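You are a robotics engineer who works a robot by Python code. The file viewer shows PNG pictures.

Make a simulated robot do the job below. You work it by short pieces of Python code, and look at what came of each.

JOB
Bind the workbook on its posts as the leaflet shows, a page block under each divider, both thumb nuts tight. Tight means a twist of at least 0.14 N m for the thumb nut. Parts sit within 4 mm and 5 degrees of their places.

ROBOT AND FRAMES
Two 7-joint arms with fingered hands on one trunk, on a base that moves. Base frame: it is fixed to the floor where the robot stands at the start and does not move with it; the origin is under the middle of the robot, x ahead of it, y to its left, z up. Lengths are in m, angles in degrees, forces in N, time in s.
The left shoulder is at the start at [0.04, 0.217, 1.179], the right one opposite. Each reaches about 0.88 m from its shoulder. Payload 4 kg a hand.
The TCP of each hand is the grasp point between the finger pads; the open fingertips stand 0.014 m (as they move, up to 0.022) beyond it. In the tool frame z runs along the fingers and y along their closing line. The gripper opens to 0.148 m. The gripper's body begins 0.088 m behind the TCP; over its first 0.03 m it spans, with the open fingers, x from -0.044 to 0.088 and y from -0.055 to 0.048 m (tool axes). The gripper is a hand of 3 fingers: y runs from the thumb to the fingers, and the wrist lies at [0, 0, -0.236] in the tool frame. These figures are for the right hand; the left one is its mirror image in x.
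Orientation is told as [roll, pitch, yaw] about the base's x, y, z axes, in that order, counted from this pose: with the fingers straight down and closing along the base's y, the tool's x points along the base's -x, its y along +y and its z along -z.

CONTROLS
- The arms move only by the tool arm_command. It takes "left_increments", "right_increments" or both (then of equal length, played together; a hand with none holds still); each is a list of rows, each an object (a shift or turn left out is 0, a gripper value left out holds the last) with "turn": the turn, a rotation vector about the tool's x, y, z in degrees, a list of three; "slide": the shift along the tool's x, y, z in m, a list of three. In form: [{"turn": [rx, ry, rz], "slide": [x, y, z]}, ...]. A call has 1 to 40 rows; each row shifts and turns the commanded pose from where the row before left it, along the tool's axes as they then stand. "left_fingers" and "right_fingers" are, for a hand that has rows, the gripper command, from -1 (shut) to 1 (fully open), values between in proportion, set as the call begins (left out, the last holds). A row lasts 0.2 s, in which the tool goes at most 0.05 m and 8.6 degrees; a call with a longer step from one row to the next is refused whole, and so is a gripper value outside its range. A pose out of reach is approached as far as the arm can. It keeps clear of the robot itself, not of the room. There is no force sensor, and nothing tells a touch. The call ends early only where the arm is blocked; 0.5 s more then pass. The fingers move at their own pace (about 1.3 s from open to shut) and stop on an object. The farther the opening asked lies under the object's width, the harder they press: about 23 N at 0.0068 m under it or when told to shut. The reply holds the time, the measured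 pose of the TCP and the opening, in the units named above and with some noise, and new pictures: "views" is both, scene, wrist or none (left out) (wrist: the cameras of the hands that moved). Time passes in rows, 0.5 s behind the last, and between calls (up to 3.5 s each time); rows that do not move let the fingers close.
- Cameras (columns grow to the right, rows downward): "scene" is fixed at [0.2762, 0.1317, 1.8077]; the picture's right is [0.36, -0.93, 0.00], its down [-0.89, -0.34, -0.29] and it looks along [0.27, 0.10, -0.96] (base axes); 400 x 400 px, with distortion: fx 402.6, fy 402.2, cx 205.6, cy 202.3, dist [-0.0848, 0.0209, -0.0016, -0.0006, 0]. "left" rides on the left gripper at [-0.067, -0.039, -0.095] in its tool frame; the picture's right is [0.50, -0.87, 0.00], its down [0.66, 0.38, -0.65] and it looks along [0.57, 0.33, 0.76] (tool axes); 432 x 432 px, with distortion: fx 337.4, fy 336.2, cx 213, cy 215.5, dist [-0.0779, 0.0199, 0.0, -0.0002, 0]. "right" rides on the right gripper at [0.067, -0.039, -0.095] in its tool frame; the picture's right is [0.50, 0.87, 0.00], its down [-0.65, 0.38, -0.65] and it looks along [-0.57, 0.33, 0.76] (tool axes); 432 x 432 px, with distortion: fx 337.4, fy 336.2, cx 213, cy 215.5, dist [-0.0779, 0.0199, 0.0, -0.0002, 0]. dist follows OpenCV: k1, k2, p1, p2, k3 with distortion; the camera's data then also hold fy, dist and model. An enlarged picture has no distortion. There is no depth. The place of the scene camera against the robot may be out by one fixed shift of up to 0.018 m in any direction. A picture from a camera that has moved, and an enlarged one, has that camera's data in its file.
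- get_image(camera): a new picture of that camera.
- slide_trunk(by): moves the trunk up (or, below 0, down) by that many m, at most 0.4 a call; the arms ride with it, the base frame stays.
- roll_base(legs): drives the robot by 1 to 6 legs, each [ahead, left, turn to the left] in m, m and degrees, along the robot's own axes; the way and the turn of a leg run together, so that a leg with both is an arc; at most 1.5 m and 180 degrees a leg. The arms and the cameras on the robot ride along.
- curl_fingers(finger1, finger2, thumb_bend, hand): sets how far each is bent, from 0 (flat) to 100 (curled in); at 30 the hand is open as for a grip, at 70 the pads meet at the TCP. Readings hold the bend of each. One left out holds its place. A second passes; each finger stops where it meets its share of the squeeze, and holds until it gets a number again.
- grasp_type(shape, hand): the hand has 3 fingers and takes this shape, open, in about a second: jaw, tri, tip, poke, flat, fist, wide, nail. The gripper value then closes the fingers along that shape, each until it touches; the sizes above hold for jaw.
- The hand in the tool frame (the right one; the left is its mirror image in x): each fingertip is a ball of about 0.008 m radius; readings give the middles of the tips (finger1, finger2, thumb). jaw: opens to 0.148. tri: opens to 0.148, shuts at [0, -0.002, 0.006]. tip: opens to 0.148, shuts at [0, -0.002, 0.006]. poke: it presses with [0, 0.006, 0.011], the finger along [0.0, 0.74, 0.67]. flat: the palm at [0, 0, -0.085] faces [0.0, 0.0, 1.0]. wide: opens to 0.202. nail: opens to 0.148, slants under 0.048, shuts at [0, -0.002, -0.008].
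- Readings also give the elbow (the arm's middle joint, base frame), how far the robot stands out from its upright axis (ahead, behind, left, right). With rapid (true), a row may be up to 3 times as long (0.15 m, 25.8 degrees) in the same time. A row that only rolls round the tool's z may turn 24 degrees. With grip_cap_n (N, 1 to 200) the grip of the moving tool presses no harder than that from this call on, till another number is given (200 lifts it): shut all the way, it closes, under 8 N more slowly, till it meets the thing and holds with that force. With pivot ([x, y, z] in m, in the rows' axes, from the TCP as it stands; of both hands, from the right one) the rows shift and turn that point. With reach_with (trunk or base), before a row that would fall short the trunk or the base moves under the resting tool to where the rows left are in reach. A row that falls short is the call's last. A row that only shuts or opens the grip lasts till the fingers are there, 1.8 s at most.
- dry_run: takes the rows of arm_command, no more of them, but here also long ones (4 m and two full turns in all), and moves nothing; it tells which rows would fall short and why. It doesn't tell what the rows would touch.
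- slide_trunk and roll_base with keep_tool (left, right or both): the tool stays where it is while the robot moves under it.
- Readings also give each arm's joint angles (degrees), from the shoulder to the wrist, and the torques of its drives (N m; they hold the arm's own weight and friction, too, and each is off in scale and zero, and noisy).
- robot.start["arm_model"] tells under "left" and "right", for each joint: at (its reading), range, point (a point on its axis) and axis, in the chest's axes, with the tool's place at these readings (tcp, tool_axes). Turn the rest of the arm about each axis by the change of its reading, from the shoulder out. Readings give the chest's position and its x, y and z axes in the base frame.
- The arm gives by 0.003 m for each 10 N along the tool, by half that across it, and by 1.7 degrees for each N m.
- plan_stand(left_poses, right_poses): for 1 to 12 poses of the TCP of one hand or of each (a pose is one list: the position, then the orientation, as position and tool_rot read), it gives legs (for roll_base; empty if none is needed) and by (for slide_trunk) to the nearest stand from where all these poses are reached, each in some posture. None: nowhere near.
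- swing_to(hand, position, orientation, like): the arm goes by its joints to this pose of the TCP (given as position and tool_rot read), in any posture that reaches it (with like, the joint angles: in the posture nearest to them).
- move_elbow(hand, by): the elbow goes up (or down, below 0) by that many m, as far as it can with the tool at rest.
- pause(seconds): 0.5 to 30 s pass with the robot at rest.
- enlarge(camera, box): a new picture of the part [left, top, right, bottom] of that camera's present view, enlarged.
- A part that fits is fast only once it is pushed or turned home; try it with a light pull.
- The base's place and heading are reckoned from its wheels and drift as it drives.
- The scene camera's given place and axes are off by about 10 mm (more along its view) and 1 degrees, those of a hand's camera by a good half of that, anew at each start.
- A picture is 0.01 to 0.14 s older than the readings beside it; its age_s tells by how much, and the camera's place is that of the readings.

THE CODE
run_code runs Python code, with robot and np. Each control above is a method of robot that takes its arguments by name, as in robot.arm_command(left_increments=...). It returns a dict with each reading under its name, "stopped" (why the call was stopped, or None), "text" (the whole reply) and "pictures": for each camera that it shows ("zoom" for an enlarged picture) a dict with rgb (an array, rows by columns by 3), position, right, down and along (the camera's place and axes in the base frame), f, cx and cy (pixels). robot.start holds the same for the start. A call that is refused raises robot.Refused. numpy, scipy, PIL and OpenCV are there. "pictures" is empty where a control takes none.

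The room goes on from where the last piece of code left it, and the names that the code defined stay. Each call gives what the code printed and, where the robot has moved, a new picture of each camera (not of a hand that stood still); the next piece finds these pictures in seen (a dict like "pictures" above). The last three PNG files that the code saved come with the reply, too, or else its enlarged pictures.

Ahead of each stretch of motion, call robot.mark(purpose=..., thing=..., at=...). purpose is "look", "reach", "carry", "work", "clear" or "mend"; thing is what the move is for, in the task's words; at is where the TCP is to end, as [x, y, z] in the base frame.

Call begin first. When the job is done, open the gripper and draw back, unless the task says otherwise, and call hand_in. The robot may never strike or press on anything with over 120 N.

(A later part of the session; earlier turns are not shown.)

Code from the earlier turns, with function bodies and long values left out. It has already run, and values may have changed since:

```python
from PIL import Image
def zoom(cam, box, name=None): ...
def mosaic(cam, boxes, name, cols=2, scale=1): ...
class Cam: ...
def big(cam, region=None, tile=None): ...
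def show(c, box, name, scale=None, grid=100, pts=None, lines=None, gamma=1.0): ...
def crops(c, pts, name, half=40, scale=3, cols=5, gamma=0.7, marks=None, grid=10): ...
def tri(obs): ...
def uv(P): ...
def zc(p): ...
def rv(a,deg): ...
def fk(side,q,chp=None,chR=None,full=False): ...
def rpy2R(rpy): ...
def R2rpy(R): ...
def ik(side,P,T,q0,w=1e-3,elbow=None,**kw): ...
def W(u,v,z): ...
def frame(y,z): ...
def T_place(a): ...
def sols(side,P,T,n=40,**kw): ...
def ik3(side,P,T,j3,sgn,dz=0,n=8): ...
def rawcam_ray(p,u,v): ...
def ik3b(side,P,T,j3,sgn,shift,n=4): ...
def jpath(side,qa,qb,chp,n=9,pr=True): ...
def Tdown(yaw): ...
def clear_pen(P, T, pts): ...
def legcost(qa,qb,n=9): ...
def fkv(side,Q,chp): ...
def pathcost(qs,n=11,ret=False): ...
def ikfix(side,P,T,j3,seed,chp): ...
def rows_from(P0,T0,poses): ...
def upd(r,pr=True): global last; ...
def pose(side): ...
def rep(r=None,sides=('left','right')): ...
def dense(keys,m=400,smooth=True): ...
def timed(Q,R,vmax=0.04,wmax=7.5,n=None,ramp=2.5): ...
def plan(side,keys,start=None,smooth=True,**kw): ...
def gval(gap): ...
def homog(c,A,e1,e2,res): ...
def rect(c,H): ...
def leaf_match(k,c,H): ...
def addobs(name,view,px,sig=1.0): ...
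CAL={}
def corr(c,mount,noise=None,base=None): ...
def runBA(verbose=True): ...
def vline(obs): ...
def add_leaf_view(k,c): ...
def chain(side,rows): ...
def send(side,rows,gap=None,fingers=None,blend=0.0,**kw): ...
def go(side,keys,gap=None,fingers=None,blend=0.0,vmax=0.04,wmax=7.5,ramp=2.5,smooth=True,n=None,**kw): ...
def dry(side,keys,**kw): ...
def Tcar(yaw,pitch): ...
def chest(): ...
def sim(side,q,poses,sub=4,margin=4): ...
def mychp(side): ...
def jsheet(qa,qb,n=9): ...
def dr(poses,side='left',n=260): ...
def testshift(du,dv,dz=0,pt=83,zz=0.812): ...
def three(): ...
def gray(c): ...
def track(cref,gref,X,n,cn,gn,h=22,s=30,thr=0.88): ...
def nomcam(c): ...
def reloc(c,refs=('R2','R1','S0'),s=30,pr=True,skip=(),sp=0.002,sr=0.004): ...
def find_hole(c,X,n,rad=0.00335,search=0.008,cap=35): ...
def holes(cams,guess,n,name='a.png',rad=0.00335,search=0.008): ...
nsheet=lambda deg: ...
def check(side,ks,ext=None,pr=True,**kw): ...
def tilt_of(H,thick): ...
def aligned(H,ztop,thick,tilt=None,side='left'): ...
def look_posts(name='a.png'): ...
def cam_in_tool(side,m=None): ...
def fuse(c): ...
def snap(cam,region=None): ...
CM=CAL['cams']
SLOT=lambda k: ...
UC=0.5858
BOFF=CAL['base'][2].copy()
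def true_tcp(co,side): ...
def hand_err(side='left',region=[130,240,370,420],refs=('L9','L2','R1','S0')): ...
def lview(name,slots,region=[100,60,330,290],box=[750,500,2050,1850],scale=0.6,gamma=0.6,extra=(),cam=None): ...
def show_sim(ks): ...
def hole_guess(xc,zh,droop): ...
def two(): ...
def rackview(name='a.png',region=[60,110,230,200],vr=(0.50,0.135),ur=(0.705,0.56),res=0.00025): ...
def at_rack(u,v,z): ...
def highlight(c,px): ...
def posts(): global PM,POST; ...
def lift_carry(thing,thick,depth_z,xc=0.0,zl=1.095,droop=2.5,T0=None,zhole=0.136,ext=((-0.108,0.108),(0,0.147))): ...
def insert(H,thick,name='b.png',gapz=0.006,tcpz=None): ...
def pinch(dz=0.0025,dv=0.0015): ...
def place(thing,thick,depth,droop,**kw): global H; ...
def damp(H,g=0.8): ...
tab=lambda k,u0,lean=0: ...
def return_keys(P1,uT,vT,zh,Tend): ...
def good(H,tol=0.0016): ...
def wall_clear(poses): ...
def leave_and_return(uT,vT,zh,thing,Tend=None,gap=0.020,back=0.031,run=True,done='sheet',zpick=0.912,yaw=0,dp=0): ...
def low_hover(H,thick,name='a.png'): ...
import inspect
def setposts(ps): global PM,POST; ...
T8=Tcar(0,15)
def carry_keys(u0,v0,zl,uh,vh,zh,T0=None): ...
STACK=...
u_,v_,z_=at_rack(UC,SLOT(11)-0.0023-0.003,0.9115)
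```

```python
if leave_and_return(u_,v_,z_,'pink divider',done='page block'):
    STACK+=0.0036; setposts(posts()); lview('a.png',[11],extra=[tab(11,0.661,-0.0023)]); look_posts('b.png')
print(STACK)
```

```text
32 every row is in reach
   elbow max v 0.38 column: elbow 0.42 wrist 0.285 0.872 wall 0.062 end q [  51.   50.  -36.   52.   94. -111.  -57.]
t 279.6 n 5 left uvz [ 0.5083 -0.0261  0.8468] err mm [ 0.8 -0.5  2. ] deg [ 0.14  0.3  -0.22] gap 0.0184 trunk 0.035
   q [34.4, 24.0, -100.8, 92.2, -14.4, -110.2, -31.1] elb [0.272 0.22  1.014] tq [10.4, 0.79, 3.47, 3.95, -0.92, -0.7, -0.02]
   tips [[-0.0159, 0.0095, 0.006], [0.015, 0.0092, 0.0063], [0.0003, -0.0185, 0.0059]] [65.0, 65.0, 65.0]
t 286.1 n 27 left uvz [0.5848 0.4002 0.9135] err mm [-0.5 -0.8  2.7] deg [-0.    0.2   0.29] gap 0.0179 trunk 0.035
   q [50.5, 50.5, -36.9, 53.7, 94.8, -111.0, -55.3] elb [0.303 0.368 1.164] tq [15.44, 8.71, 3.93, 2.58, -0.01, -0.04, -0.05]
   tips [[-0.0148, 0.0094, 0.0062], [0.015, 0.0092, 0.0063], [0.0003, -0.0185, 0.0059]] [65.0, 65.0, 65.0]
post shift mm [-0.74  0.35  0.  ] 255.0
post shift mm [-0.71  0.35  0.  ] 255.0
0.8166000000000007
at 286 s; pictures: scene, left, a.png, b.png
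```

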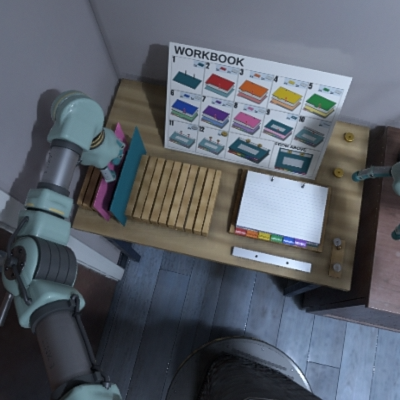

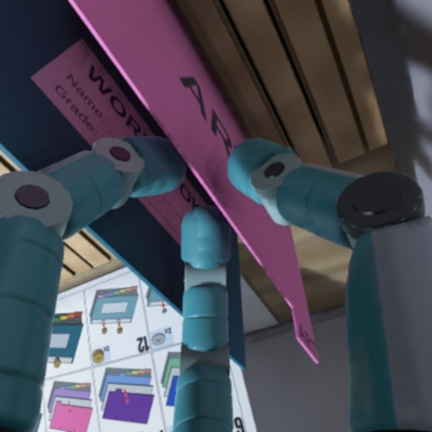

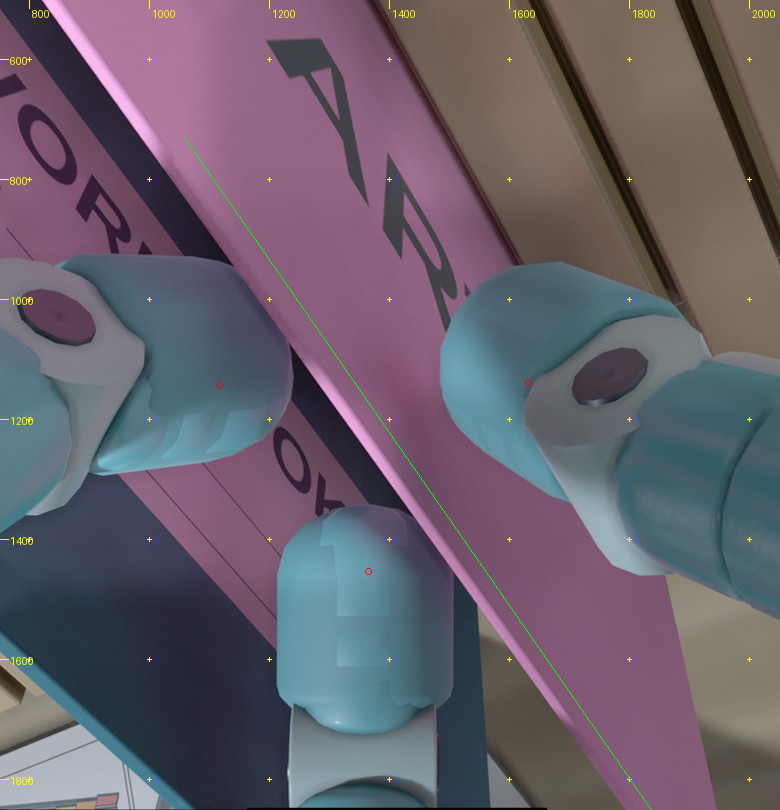

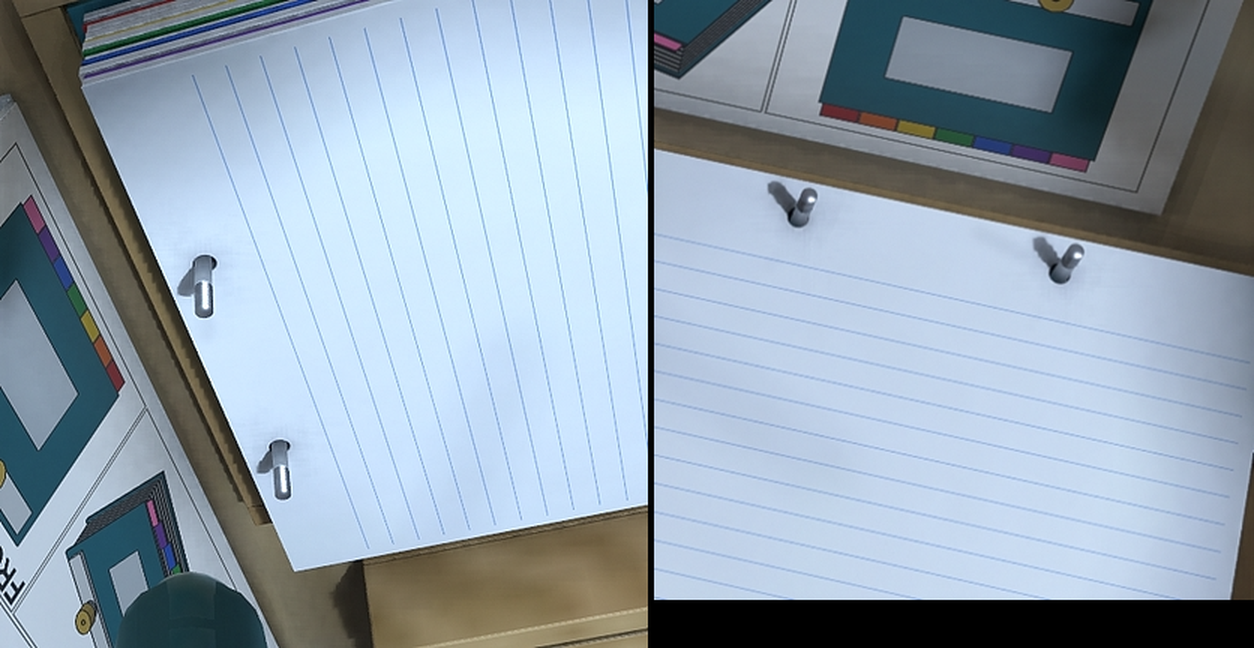

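```python
pinch(0.0005,0.0015)
place('pink divider',0.0016,0.005,1.5,gapz=0.005,tcpz=STACK+0.027)
```

```text
t 287.6 n 3 left uvz [0.5849 0.4028 0.9126] err mm [-0.4  0.3  2.3] deg [-0.    0.2   0.29] gap 0.0 trunk 0.035
   q [50.5, 50.4, -36.8, 53.1, 94.6, -110.8, -55.9] elb [0.301 0.366 1.161] tq [15.77, 7.79, 4.37, 3.1, -0.04, 0.07, -0.06]
   tips [[-0.0056, 0.0033, 0.0051], [0.005, 0.0053, 0.0045], [0.0001, -0.007, 0.0061]] [71.0, 71.0, 70.0]
27 every row is in reach | {'rack': 0.016, 'wall': 0.12, 'leaf': 0.067, 'rhand': 0.053}
t 294.2 n 27 left uvz [ 0.544  -0.0302  0.8671] err mm [ 0.5 -1.5  2.6] deg [ 0.    0.4  -0.11] gap 0.0 trunk 0.035
   q [38.2, 23.6, -99.9, 91.0, -13.4, -107.4, -31.9] elb [0.29  0.22  1.024] tq [12.64, 1.3, 3.54, 3.5, -0.94, -0.6, 0.0]
   tips [[-0.0049, 0.0053, 0.0048], [0.0043, 0.0048, 0.0051], [0.0001, -0.007, 0.0061]] [71.0, 71.0, 70.0]
  hole [0.6736 0.0089 0.8506] res mm [0.13 0.13] score [0.9, 0.76]
  hole [ 0.6733 -0.0712  0.8513] res mm [0.13 0.13] score [0.88, 0.72]
  off post uvz mm [ 1.02 -3.79 14.73]
  off post uvz mm [ 0.57 -3.8  15.41]
tilt 7.176171836661535
t 295.1 n 3 left uvz [ 0.5437 -0.0276  0.8556] err mm [ 1.2 -1.7  1.8] deg [0.21 0.1  0.07] gap 0.0 trunk 0.035
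   q [37.4, 22.9, -100.1, 88.2, -14.4, -107.0, -30.8] elb [0.283 0.211 1.023] tq [11.59, 0.56, 3.32, 3.38, -0.92, -0.65, 0.02]
   tips [[-0.0049, 0.0053, 0.0048], [0.0043, 0.0048, 0.0051], [0.0001, -0.007, 0.0061]] [71.0, 71.0, 70.0]
  hole [0.6731 0.0132 0.8407] res mm [0.06 0.06] score [0.89, 0.8]
  hole [ 0.6735 -0.0668  0.8406] res mm [0.04 0.04] score [0.88, 0.8]
  off post uvz mm [0.52 0.53 4.85]
  off post uvz mm [0.76 0.54 4.67]
end TCP [ 0.5425 -0.026   0.8438] tilt 10.25 [-81.7  -0.4  97. ]
t 296.6 n 5 left uvz [ 0.5434 -0.0265  0.8447] err mm [ 0.9 -0.5  0.9] deg [-0.07 -0.08  0.26] gap 0.0 trunk 0.035
   q [37.5, 23.1, -99.8, 88.5, -12.4, -104.9, -32.1] elb [0.285 0.212 1.021] tq [12.67, 1.01, 3.74, 3.9, -0.81, -0.57, -0.09]
   tips [[-0.0049, 0.0053, 0.0048], [0.0043, 0.0048, 0.0051], [0.0001, -0.007, 0.0061]] [71.0, 71.0, 70.0]
at 297 s; pictures: scene, left, a.png, b.png
```

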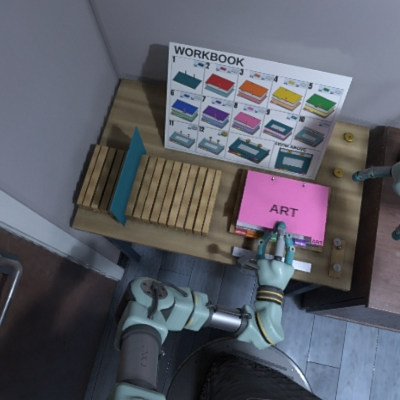

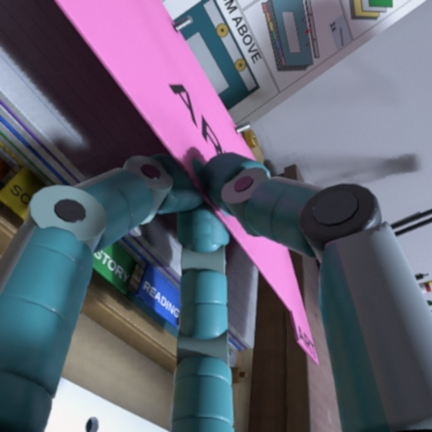

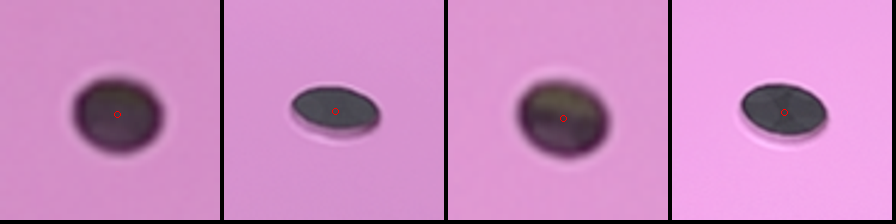

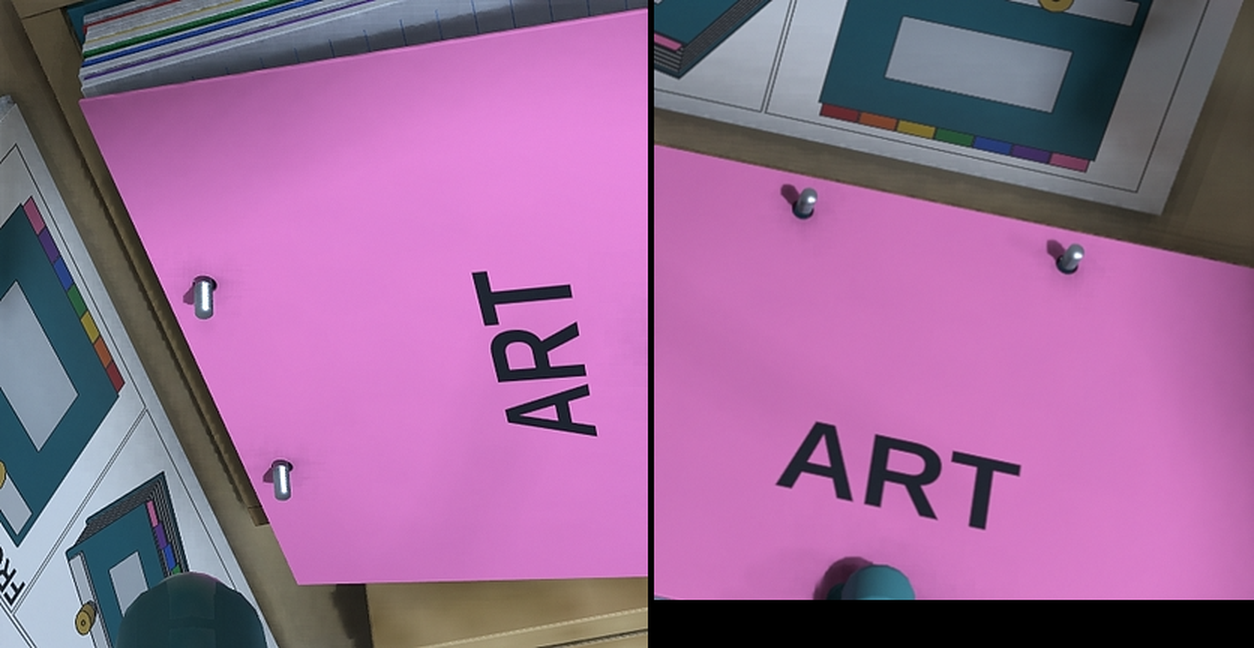

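```python
u_,v_,z_=at_rack(UC,SLOT(9)-0.0038,0.9185)
if leave_and_return(u_,v_,z_,'front cover',done='pink divider',zpick=0.9185):
    STACK+=0.0016; setposts(posts()); lview('a.png',[],extra=[[W(0.55,SLOT(9),0.9242),W(0.694,SLOT(9),0.9242)]]); look_posts('b.png')
print(STACK)
```

```text
31 every row is in reach
   elbow max v 0.373 column: elbow 0.423 wrist 0.29 0.882 wall 0.106 end q [  48.   49.  -35.   62.   96. -116.  -46.]
t 298.9 n 5 left uvz [ 0.5134 -0.0282  0.8508] err mm [ 1.7 -2.1  2.5] deg [-0.07 -0.08  0.26] gap 0.0204 trunk 0.035
   q [35.1, 23.9, -100.0, 93.4, -12.0, -110.3, -31.9] elb [0.276 0.217 1.016] tq [10.54, 1.01, 3.59, 3.98, -0.94, -0.68, -0.02]
   tips [[-0.0152, 0.0088, 0.005], [0.0149, 0.0089, 0.0061], [-0.0007, -0.018, 0.0063]] [65.0, 65.0, 64.0]
t 305.3 n 26 left uvz [0.5854 0.356  0.9194] err mm [ 0.1 -1.5  1.6] deg [0.2  0.2  0.19] gap 0.0204 trunk 0.035
   q [49.3, 50.2, -38.9, 62.9, 97.5, -113.9, -44.9] elb [0.298 0.362 1.157] tq [14.96, 8.52, 4.63, 3.08, 0.03, -0.11, 0.02]
   tips [[-0.0152, 0.0088, 0.005], [0.0149, 0.0089, 0.0061], [-0.0007, -0.018, 0.0063]] [65.0, 65.0, 64.0]
post shift mm [-0.79  0.36  0.  ] 255.0
post shift mm [-0.76  0.33  0.  ] 255.0
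0.8182000000000007
at 305 s; pictures: scene, left, a.png, b.png
```

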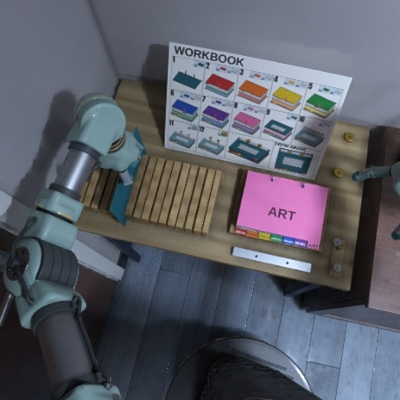

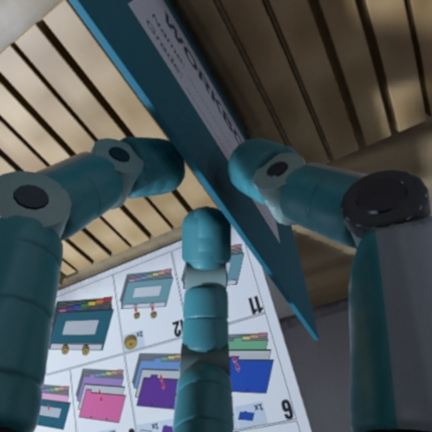

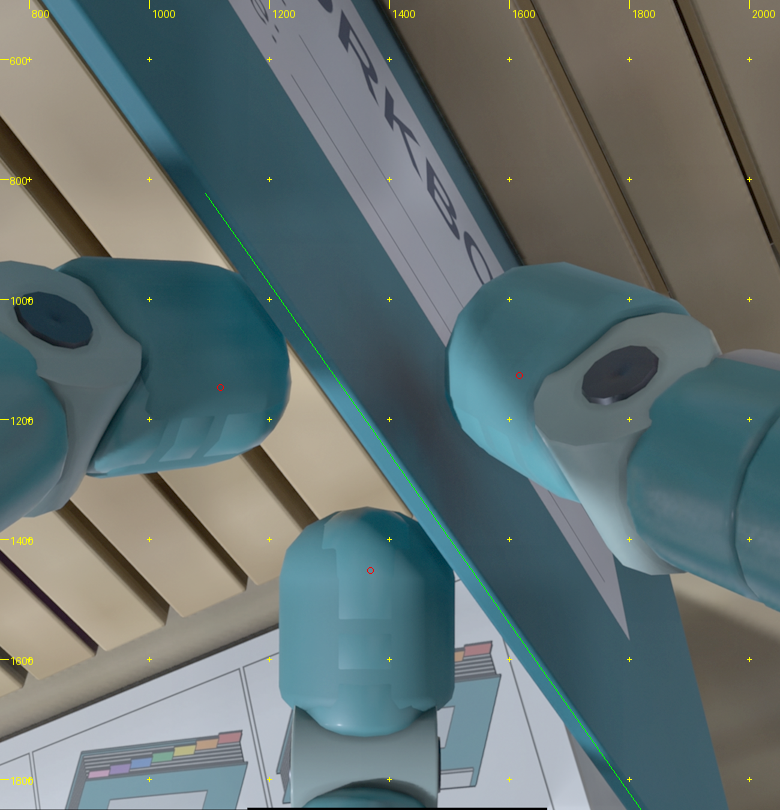

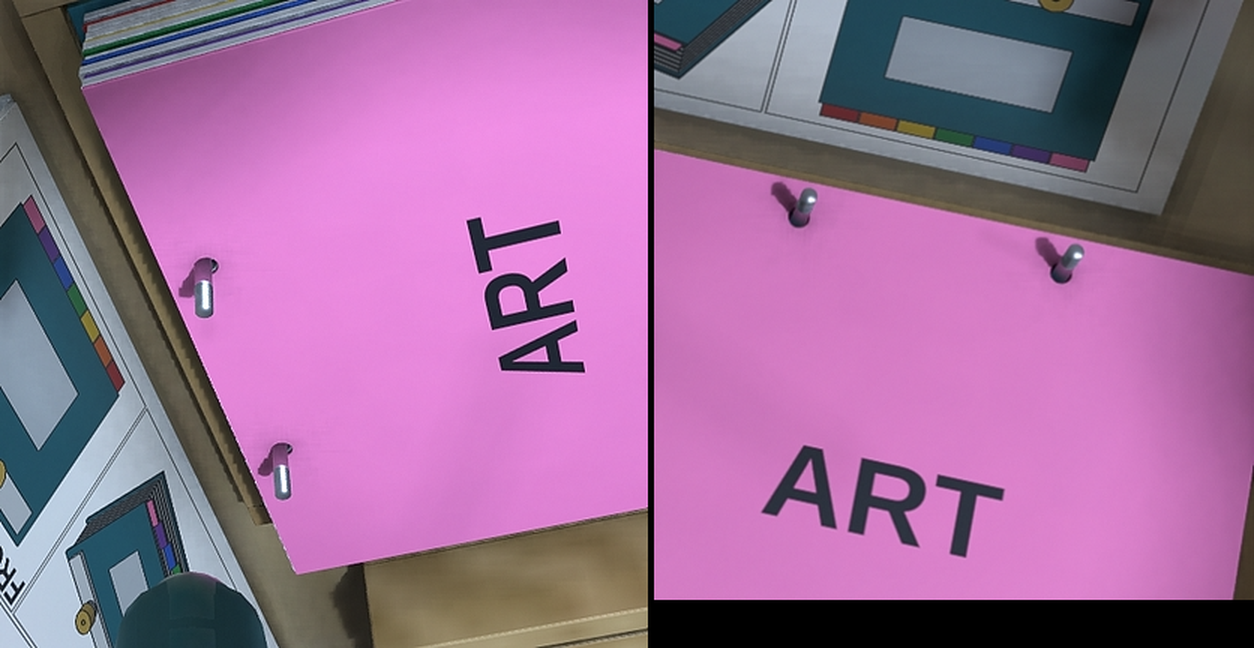

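```python
pinch(0.0,0.0015)
H=lift_carry('front cover',0.0028,0.0055,droop=3.0,zl=1.06,zhole=0.141,ext=((-0.11,0.11),(0,0.152)))
look_posts('b.png')
```

```text
t 306.9 n 3 left uvz [0.5868 0.358  0.9189] err mm [ 1.5 -1.   1.1] deg [0.2  0.2  0.09] gap 0.0024 trunk 0.035
   q [49.6, 50.1, -38.8, 62.2, 97.4, -113.9, -45.4] elb [0.304 0.361 1.159] tq [16.29, 8.22, 4.54, 3.4, -0.01, 0.03, 0.0]
   tips [[-0.005, 0.0043, 0.0046], [0.0054, 0.004, 0.0054], [0.0004, -0.0091, 0.0047]] [71.0, 71.0, 69.0]
26 every row is in reach | {'rack': -0.024, 'wall': 0.162, 'leaf': 0.068, 'rhand': 0.062}
t 313.3 n 26 left uvz [ 0.5409 -0.0316  0.87  ] err mm [ 1.5 -2.9  1.5] deg [ 0.2   0.4  -0.21] gap 0.0024 trunk 0.035
   q [36.5, 24.0, -97.2, 91.9, -15.6, -106.1, -34.6] elb [0.282 0.217 1.023] tq [12.47, 1.09, 3.34, 3.72, -1.12, -0.65, -0.01]
   tips [[-0.005, 0.0043, 0.0046], [0.0054, 0.004, 0.0054], [0.0004, -0.0091, 0.0047]] [71.0, 71.0, 69.0]
  hole [0.6741 0.0084 0.8558] res mm [0.02 0.02] score [0.79, 0.65]
  hole [ 0.6735 -0.0717  0.8576] res mm [0. 0.] score [0.77, 0.64]
  off post uvz mm [ 1.51 -4.3  19.93]
  off post uvz mm [ 0.79 -4.27 21.72]
tilt 6.459967214256365
at 313 s; pictures: scene, left, a.png, b.png
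```

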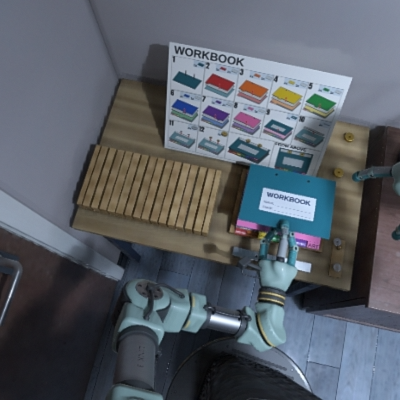

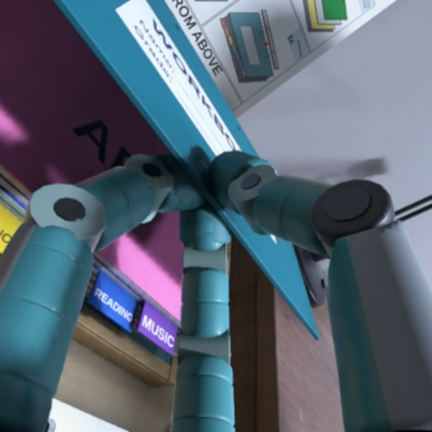

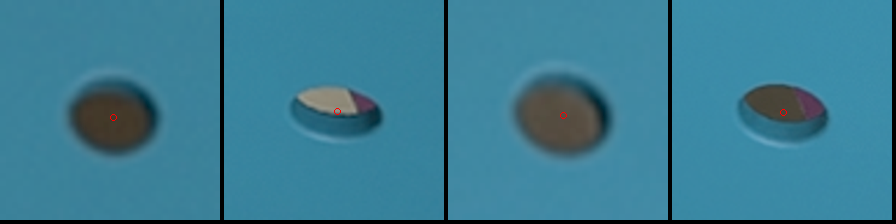

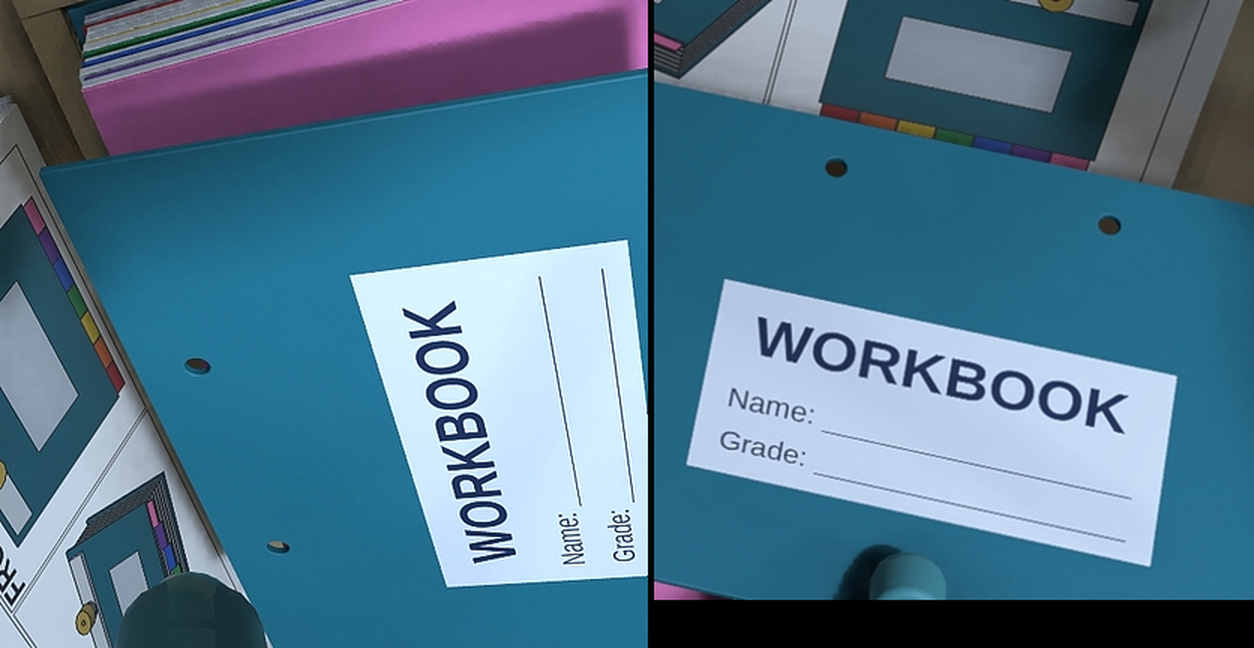

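```python
H=low_hover(damp(H,0.75),0.0028)
if good(H): insert(H,0.0028,gapz=0.0042,tcpz=STACK+0.0275)
else: print('not aligned')
```

```text
t 314.4 n 3 left uvz [ 0.5391 -0.0286  0.8537] err mm [ 1.  -1.5  0.3] deg [0.11 0.66 0.3 ] gap 0.0024 trunk 0.035
   q [35.3, 22.8, -97.3, 88.3, -16.3, -105.6, -33.9] elb [0.278 0.209 1.014] tq [12.52, 1.12, 3.57, 3.94, -0.95, -0.65, -0.07]
   tips [[-0.005, 0.0043, 0.0046], [0.0054, 0.004, 0.0054], [0.0004, -0.0091, 0.0047]] [71.0, 71.0, 69.0]
  hole [0.672  0.0131 0.8398] res mm [0.06 0.06] score [0.8, 0.72]
  hole [ 0.6725 -0.0669  0.8398] res mm [0.07 0.07] score [0.79, 0.69]
  off post uvz mm [-0.52  0.42  3.94]
  off post uvz mm [-0.15  0.46  3.93]
end TCP [ 0.5391 -0.0269  0.8458] tilt 10.25 [-81.9  -1.3  97.1]
t 316.1 n 5 left uvz [ 0.5405 -0.0265  0.8463] err mm [1.4 0.3 0.5] deg [ 0.12  0.32 -0.08] gap 0.0024 trunk 0.035
   q [35.8, 23.5, -97.3, 89.3, -14.5, -103.5, -35.4] elb [0.276 0.218 1.017] tq [12.55, 1.49, 3.5, 4.24, -0.91, -0.84, -0.1]
   tips [[-0.005, 0.0043, 0.0046], [0.0047, 0.003, 0.0053], [0.0004, -0.0091, 0.0047]] [71.0, 71.0, 69.0]
at 316 s; pictures: scene, left, a.png, b.png
```

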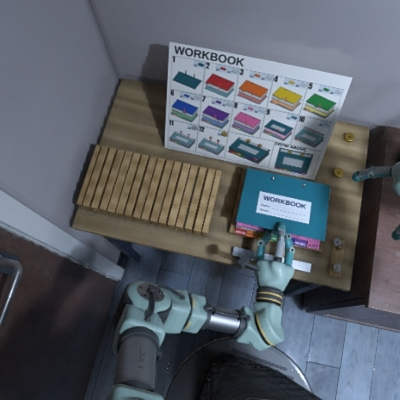

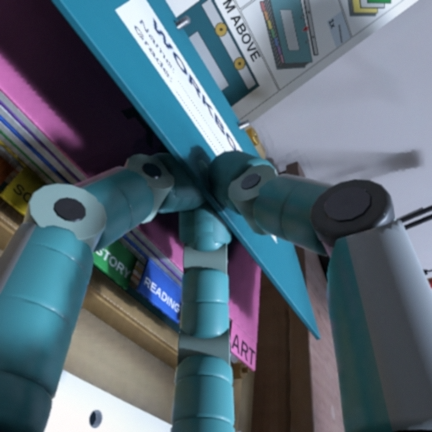

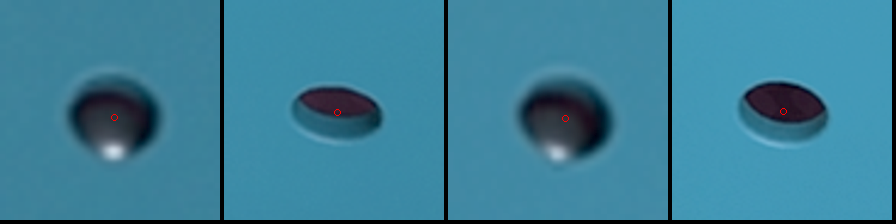

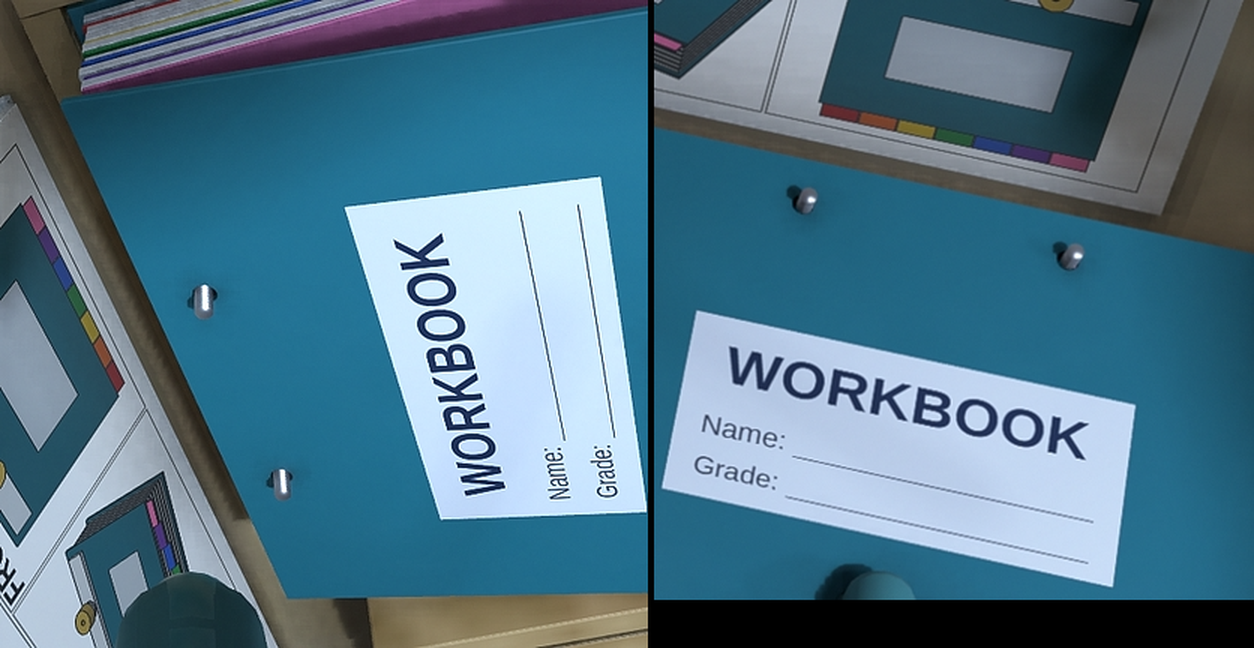

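```python
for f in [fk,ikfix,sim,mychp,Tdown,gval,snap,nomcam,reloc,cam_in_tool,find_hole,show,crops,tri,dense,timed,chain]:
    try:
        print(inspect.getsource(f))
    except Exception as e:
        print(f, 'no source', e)
print(robot.start.get('stands out'), CM.keys(), CAL, BOFF)
```

```text
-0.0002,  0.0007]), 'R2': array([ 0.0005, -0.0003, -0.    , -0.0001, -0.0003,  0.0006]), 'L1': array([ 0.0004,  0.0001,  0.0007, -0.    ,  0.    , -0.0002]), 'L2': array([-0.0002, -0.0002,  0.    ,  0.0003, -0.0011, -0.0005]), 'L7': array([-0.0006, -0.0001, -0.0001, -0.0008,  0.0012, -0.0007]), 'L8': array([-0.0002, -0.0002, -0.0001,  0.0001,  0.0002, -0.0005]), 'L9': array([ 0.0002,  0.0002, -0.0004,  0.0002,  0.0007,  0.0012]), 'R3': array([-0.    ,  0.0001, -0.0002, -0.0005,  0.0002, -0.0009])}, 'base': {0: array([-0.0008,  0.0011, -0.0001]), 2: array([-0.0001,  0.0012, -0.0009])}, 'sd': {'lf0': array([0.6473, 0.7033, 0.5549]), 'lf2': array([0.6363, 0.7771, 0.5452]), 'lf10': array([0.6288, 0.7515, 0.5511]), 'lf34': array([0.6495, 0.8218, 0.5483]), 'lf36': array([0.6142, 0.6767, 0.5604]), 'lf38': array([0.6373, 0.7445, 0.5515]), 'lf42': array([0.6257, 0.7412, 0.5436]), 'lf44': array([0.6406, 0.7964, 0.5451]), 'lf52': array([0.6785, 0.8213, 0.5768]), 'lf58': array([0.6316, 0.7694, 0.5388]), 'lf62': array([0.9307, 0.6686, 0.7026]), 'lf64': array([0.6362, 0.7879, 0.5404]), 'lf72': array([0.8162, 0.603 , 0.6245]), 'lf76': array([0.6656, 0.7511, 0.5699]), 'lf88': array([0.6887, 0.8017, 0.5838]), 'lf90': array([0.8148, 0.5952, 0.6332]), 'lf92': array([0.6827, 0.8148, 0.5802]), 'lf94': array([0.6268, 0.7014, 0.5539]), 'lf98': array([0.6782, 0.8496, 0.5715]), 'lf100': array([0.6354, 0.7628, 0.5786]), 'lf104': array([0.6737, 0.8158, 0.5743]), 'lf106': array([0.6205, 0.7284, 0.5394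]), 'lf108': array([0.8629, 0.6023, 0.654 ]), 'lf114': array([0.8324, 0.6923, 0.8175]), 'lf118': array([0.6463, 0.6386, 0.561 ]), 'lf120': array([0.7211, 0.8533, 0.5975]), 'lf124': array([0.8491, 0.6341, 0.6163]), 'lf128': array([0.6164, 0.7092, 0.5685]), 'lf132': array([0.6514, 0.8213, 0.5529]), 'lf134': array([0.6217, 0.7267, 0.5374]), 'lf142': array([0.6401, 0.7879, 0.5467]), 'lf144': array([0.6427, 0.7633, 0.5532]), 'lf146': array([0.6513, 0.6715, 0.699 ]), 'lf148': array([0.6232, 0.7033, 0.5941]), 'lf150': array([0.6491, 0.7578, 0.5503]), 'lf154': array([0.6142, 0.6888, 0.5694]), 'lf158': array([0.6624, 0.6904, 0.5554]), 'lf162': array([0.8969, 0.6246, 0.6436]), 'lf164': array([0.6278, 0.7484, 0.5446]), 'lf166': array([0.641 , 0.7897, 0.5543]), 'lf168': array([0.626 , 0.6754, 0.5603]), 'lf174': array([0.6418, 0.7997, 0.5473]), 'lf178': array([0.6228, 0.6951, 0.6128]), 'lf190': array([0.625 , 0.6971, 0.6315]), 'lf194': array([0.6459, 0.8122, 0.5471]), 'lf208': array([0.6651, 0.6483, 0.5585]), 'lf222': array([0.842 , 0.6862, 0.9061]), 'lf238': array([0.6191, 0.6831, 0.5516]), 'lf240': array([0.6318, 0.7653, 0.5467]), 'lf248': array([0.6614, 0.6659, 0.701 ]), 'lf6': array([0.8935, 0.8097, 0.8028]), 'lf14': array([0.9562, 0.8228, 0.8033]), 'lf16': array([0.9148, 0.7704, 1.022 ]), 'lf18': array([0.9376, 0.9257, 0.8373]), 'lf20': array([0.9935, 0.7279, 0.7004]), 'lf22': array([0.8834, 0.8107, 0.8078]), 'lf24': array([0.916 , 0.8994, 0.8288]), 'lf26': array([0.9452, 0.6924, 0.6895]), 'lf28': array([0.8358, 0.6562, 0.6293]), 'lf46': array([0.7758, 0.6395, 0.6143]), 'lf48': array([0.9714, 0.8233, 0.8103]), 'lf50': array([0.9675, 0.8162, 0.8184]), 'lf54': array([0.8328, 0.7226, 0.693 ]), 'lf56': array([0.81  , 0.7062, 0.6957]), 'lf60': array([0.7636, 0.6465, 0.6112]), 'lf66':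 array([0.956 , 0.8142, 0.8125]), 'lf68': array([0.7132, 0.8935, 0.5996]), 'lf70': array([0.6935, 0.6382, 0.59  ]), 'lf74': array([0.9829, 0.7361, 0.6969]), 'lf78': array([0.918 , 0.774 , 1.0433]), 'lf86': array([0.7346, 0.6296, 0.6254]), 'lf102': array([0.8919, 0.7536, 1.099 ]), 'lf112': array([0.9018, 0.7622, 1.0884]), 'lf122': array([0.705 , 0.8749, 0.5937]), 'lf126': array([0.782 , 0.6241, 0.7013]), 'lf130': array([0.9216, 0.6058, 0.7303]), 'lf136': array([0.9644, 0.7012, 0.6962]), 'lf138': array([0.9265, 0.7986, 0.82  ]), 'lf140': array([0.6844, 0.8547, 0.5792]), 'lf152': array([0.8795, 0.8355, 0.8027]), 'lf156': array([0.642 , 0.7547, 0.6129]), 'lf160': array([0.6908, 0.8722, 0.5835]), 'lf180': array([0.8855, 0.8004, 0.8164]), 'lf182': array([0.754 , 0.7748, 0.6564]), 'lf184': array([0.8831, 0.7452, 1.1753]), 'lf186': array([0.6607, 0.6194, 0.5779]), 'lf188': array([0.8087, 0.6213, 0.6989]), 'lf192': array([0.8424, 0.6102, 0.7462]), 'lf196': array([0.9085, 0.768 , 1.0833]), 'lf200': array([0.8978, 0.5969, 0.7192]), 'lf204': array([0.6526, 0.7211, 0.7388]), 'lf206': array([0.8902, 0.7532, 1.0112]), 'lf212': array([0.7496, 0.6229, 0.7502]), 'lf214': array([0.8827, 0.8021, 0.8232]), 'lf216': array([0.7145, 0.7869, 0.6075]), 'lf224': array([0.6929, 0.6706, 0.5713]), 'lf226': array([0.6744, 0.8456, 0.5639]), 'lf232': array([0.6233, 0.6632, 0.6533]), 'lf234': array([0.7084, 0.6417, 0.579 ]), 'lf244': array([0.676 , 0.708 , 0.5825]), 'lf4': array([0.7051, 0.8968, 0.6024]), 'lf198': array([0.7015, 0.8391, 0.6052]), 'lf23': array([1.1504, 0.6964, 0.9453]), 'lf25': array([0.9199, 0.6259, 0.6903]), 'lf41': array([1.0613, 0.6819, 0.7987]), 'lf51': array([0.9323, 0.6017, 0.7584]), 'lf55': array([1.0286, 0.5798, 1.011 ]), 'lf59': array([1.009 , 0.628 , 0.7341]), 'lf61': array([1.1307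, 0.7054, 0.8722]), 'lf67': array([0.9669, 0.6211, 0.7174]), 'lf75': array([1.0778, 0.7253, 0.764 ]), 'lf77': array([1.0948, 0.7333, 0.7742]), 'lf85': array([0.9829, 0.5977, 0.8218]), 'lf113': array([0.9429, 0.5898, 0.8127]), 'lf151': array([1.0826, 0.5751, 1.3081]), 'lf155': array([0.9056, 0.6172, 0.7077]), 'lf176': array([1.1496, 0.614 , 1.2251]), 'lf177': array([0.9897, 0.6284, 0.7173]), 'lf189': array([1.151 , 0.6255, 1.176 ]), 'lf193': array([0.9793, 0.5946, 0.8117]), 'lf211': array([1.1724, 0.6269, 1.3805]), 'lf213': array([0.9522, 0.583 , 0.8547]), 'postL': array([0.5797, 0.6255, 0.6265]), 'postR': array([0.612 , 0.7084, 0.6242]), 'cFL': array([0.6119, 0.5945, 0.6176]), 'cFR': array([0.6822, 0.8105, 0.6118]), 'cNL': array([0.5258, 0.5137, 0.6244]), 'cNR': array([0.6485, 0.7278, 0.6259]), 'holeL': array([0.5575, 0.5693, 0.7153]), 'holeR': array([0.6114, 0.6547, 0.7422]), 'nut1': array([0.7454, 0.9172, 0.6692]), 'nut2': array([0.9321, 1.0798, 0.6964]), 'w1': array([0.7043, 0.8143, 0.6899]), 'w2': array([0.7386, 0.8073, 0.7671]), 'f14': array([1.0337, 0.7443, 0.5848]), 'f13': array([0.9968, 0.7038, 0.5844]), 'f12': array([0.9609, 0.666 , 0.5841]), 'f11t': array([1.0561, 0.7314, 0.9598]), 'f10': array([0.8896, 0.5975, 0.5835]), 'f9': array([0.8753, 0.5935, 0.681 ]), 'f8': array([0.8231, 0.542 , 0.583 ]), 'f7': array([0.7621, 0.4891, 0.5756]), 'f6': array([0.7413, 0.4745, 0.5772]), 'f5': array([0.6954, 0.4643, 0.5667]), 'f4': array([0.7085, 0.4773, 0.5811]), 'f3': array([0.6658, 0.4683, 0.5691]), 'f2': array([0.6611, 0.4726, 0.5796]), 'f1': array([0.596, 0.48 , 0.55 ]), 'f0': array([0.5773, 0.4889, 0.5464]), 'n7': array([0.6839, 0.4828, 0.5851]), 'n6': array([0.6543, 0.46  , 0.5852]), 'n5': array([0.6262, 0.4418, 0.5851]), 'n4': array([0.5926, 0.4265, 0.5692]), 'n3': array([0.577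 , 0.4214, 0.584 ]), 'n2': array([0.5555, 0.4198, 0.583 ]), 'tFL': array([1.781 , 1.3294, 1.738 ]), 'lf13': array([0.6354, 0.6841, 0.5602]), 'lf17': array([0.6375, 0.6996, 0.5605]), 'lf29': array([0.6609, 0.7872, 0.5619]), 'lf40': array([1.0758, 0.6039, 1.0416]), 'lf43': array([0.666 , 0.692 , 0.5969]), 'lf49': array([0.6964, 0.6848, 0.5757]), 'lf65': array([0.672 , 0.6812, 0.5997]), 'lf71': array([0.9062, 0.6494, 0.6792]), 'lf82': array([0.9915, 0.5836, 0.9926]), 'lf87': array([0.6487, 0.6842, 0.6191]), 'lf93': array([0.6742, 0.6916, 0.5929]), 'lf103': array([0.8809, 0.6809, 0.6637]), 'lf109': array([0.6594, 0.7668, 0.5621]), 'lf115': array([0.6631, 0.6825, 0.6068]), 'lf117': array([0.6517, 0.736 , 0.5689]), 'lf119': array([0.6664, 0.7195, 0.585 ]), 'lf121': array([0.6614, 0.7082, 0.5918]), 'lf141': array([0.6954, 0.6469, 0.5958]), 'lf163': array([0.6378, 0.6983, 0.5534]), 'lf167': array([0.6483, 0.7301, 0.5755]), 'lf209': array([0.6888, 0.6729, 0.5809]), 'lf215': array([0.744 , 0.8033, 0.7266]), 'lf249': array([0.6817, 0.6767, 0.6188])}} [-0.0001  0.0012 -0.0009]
at 316 s; pictures: none, as the robot has not moved
```

```python
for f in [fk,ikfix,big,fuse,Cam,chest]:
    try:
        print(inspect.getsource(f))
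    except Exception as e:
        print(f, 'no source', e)
tg={'strip':(0.4785,-0.028,0.781),'w1':(0.563,-0.1867,0.770),'w2':(0.4957,-0.1934,0.781),'nut1':(0.7526,-0.163,0.776),'nut2':(0.8657,-0.1789,0.776),'pL':(0.6726,0.0125,0.84),'pR':(0.6726,-0.0675,0.84)}
ps=[list(W(*p))+[0,0,49] for p in tg.values()]
r=robot.plan_stand(right_poses=[[float(x) for x in p] for p in ps]); print({k:v for k,v in r.items() if k!='pictures'})
a=robot.enlarge(camera='scene',box=[305,225,372,292])['pictures']['zoom']['rgb']; b=robot.enlarge(camera='scene',box=[312,122,379,189])['pictures']['zoom']['rgb']
M=Image.new('RGB',(804,400)); M.paste(Image.fromarray(a),(0,0)); M.paste(Image.fromarray(b),(404,0)); M.resize((1608,800),Image.LANCZOS).save('a.png')
Image.fromarray(robot.get_image(camera='right')['pictures']['right']['rgb']).resize((864,864),Image.LANCZOS).save('b.png')
```

```text
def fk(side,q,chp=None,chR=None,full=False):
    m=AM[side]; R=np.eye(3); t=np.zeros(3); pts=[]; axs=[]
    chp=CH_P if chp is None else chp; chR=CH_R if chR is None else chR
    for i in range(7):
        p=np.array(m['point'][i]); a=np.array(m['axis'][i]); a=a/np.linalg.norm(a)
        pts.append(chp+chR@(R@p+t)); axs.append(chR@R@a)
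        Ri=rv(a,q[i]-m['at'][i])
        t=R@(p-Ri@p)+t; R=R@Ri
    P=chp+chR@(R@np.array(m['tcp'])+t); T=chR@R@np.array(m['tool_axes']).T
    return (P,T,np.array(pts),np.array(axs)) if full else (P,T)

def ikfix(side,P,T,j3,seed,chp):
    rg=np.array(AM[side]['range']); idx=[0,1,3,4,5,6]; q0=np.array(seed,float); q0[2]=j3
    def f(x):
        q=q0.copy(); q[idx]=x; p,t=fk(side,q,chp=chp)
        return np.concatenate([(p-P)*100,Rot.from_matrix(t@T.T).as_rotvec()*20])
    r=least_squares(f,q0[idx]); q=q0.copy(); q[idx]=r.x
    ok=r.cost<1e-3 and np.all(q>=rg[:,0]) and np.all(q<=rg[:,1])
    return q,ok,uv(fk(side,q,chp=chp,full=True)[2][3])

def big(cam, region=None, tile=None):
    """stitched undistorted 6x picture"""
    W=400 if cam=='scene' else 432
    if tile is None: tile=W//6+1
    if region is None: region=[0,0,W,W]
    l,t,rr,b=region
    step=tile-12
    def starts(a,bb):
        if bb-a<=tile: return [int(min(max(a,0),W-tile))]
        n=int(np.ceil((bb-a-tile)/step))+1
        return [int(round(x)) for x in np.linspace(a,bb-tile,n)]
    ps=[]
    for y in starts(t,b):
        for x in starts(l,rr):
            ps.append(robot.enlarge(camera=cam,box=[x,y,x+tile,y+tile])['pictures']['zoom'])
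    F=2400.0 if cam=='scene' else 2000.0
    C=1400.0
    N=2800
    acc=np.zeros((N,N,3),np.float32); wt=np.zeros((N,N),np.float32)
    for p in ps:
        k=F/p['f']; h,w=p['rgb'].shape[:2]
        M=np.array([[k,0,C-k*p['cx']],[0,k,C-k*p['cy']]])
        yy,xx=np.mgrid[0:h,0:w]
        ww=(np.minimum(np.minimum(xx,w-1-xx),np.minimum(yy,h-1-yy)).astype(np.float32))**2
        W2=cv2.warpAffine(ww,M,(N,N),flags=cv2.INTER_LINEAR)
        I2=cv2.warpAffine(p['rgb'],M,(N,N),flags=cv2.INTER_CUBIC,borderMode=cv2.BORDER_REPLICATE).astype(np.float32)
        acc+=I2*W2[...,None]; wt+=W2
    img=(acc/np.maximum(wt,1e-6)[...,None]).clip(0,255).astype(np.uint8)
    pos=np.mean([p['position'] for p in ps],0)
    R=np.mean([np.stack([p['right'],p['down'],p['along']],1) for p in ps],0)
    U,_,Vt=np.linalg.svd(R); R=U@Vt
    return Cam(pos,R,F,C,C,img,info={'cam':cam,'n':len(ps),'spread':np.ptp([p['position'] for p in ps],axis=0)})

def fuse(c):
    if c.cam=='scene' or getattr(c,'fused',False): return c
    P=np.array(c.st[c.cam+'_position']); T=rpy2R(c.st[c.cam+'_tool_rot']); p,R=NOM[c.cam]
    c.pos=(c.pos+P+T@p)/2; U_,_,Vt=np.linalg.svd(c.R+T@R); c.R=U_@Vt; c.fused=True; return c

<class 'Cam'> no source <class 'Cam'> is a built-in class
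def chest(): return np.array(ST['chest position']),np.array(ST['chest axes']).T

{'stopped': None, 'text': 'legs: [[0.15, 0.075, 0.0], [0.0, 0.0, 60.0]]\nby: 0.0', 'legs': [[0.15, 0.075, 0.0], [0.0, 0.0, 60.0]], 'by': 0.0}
at 316 s; pictures: scene, a.png, b.png
```

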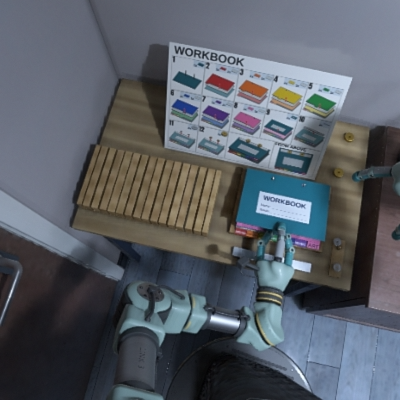

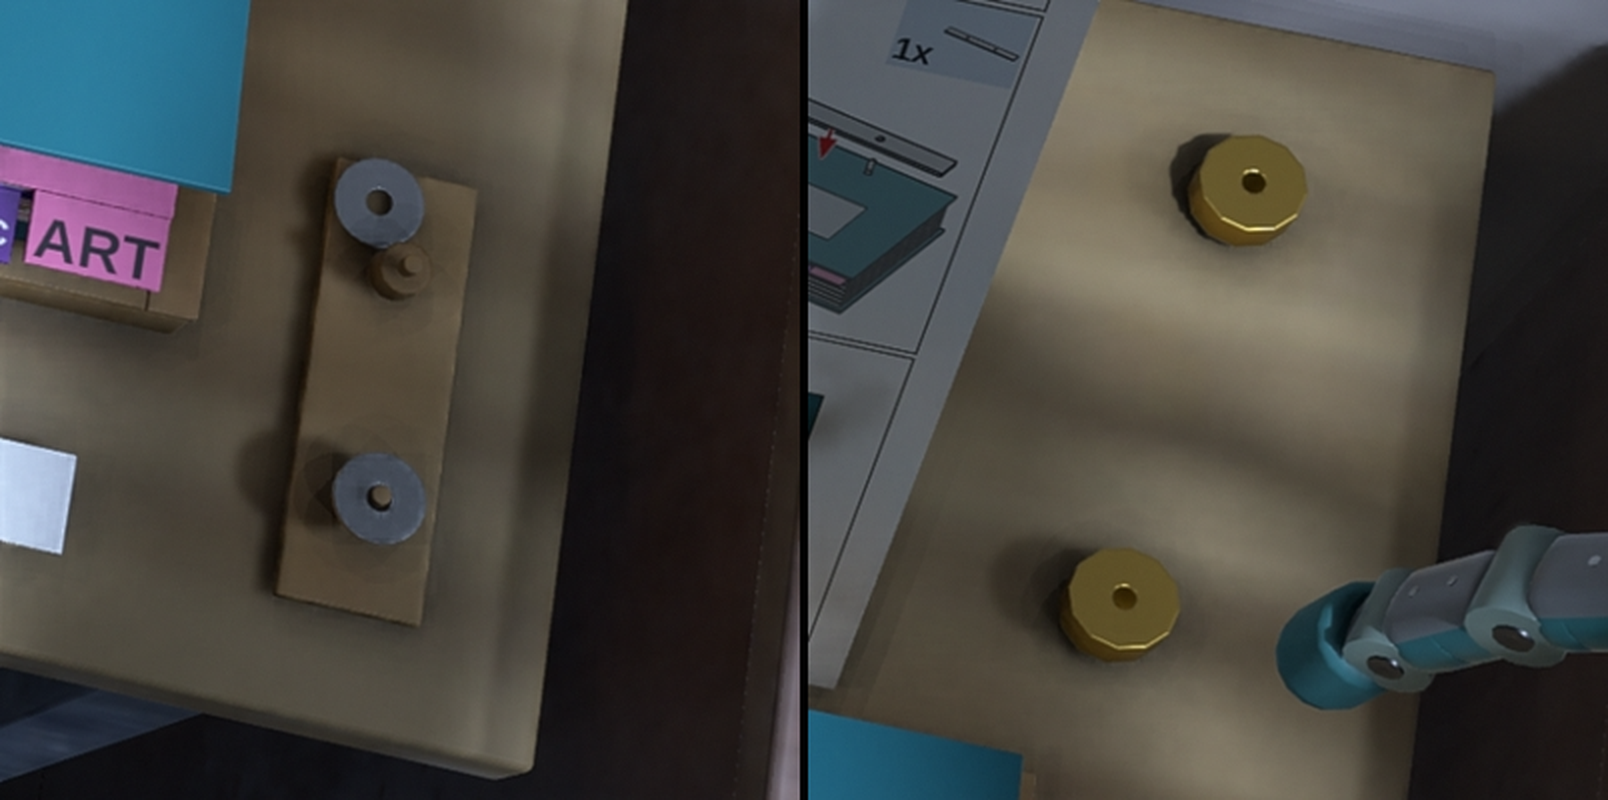

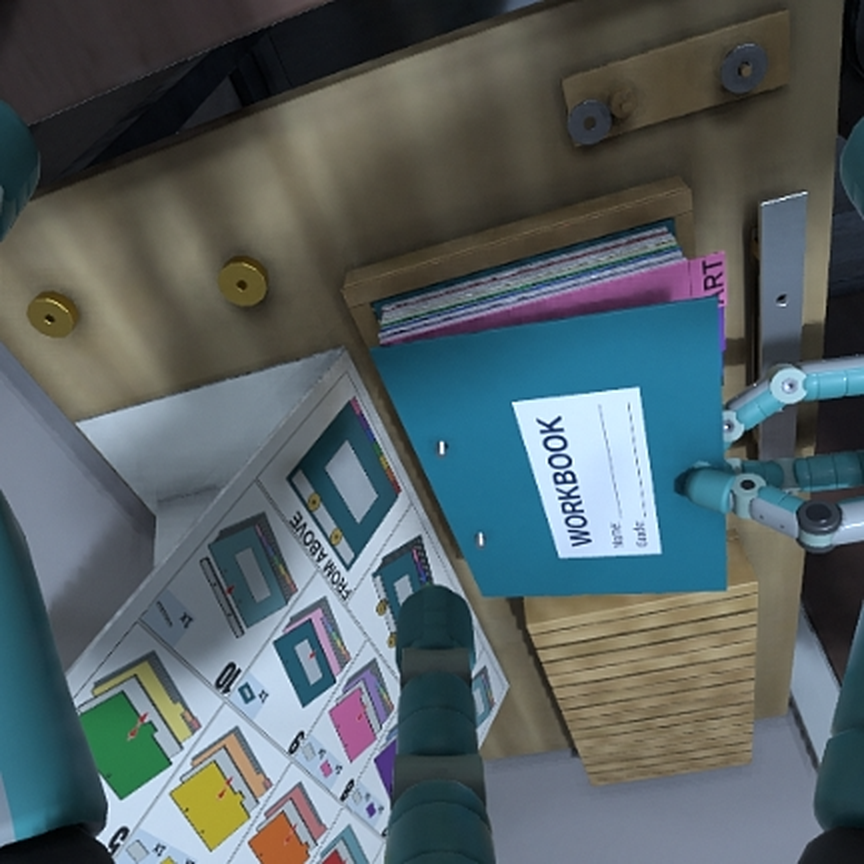

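```python
s=snap('scene',[160,100,345,180]); c=nomcam(s)
p0=c.proj(W(0.80,0.32,0.90)); p1=c.proj(W(0.7155,-0.105,0.76)); print(p0,p1)
show(s,[1120,800,2200,1300],'a.png',scale=1.45,grid=0,gamma=0.7)
rr=snap('right',[250,10,432,120]); cr=reloc(rr,refs=('R3','R2','R1','S0'))
q=cr.proj(W(0.53,-0.19,0.768)); print(q)
show(cr,[q[0]-400,q[1]-280,q[0]+400,q[1]+280],'b.png',scale=1.8,grid=100,gamma=0.6)
RW=cr
```

```text
[1161.7746  767.395 ] [2053.7968 1277.7089]
reloc: too few points
[2121.3136  374.8044]
at 316 s; pictures: a.png, b.png
```

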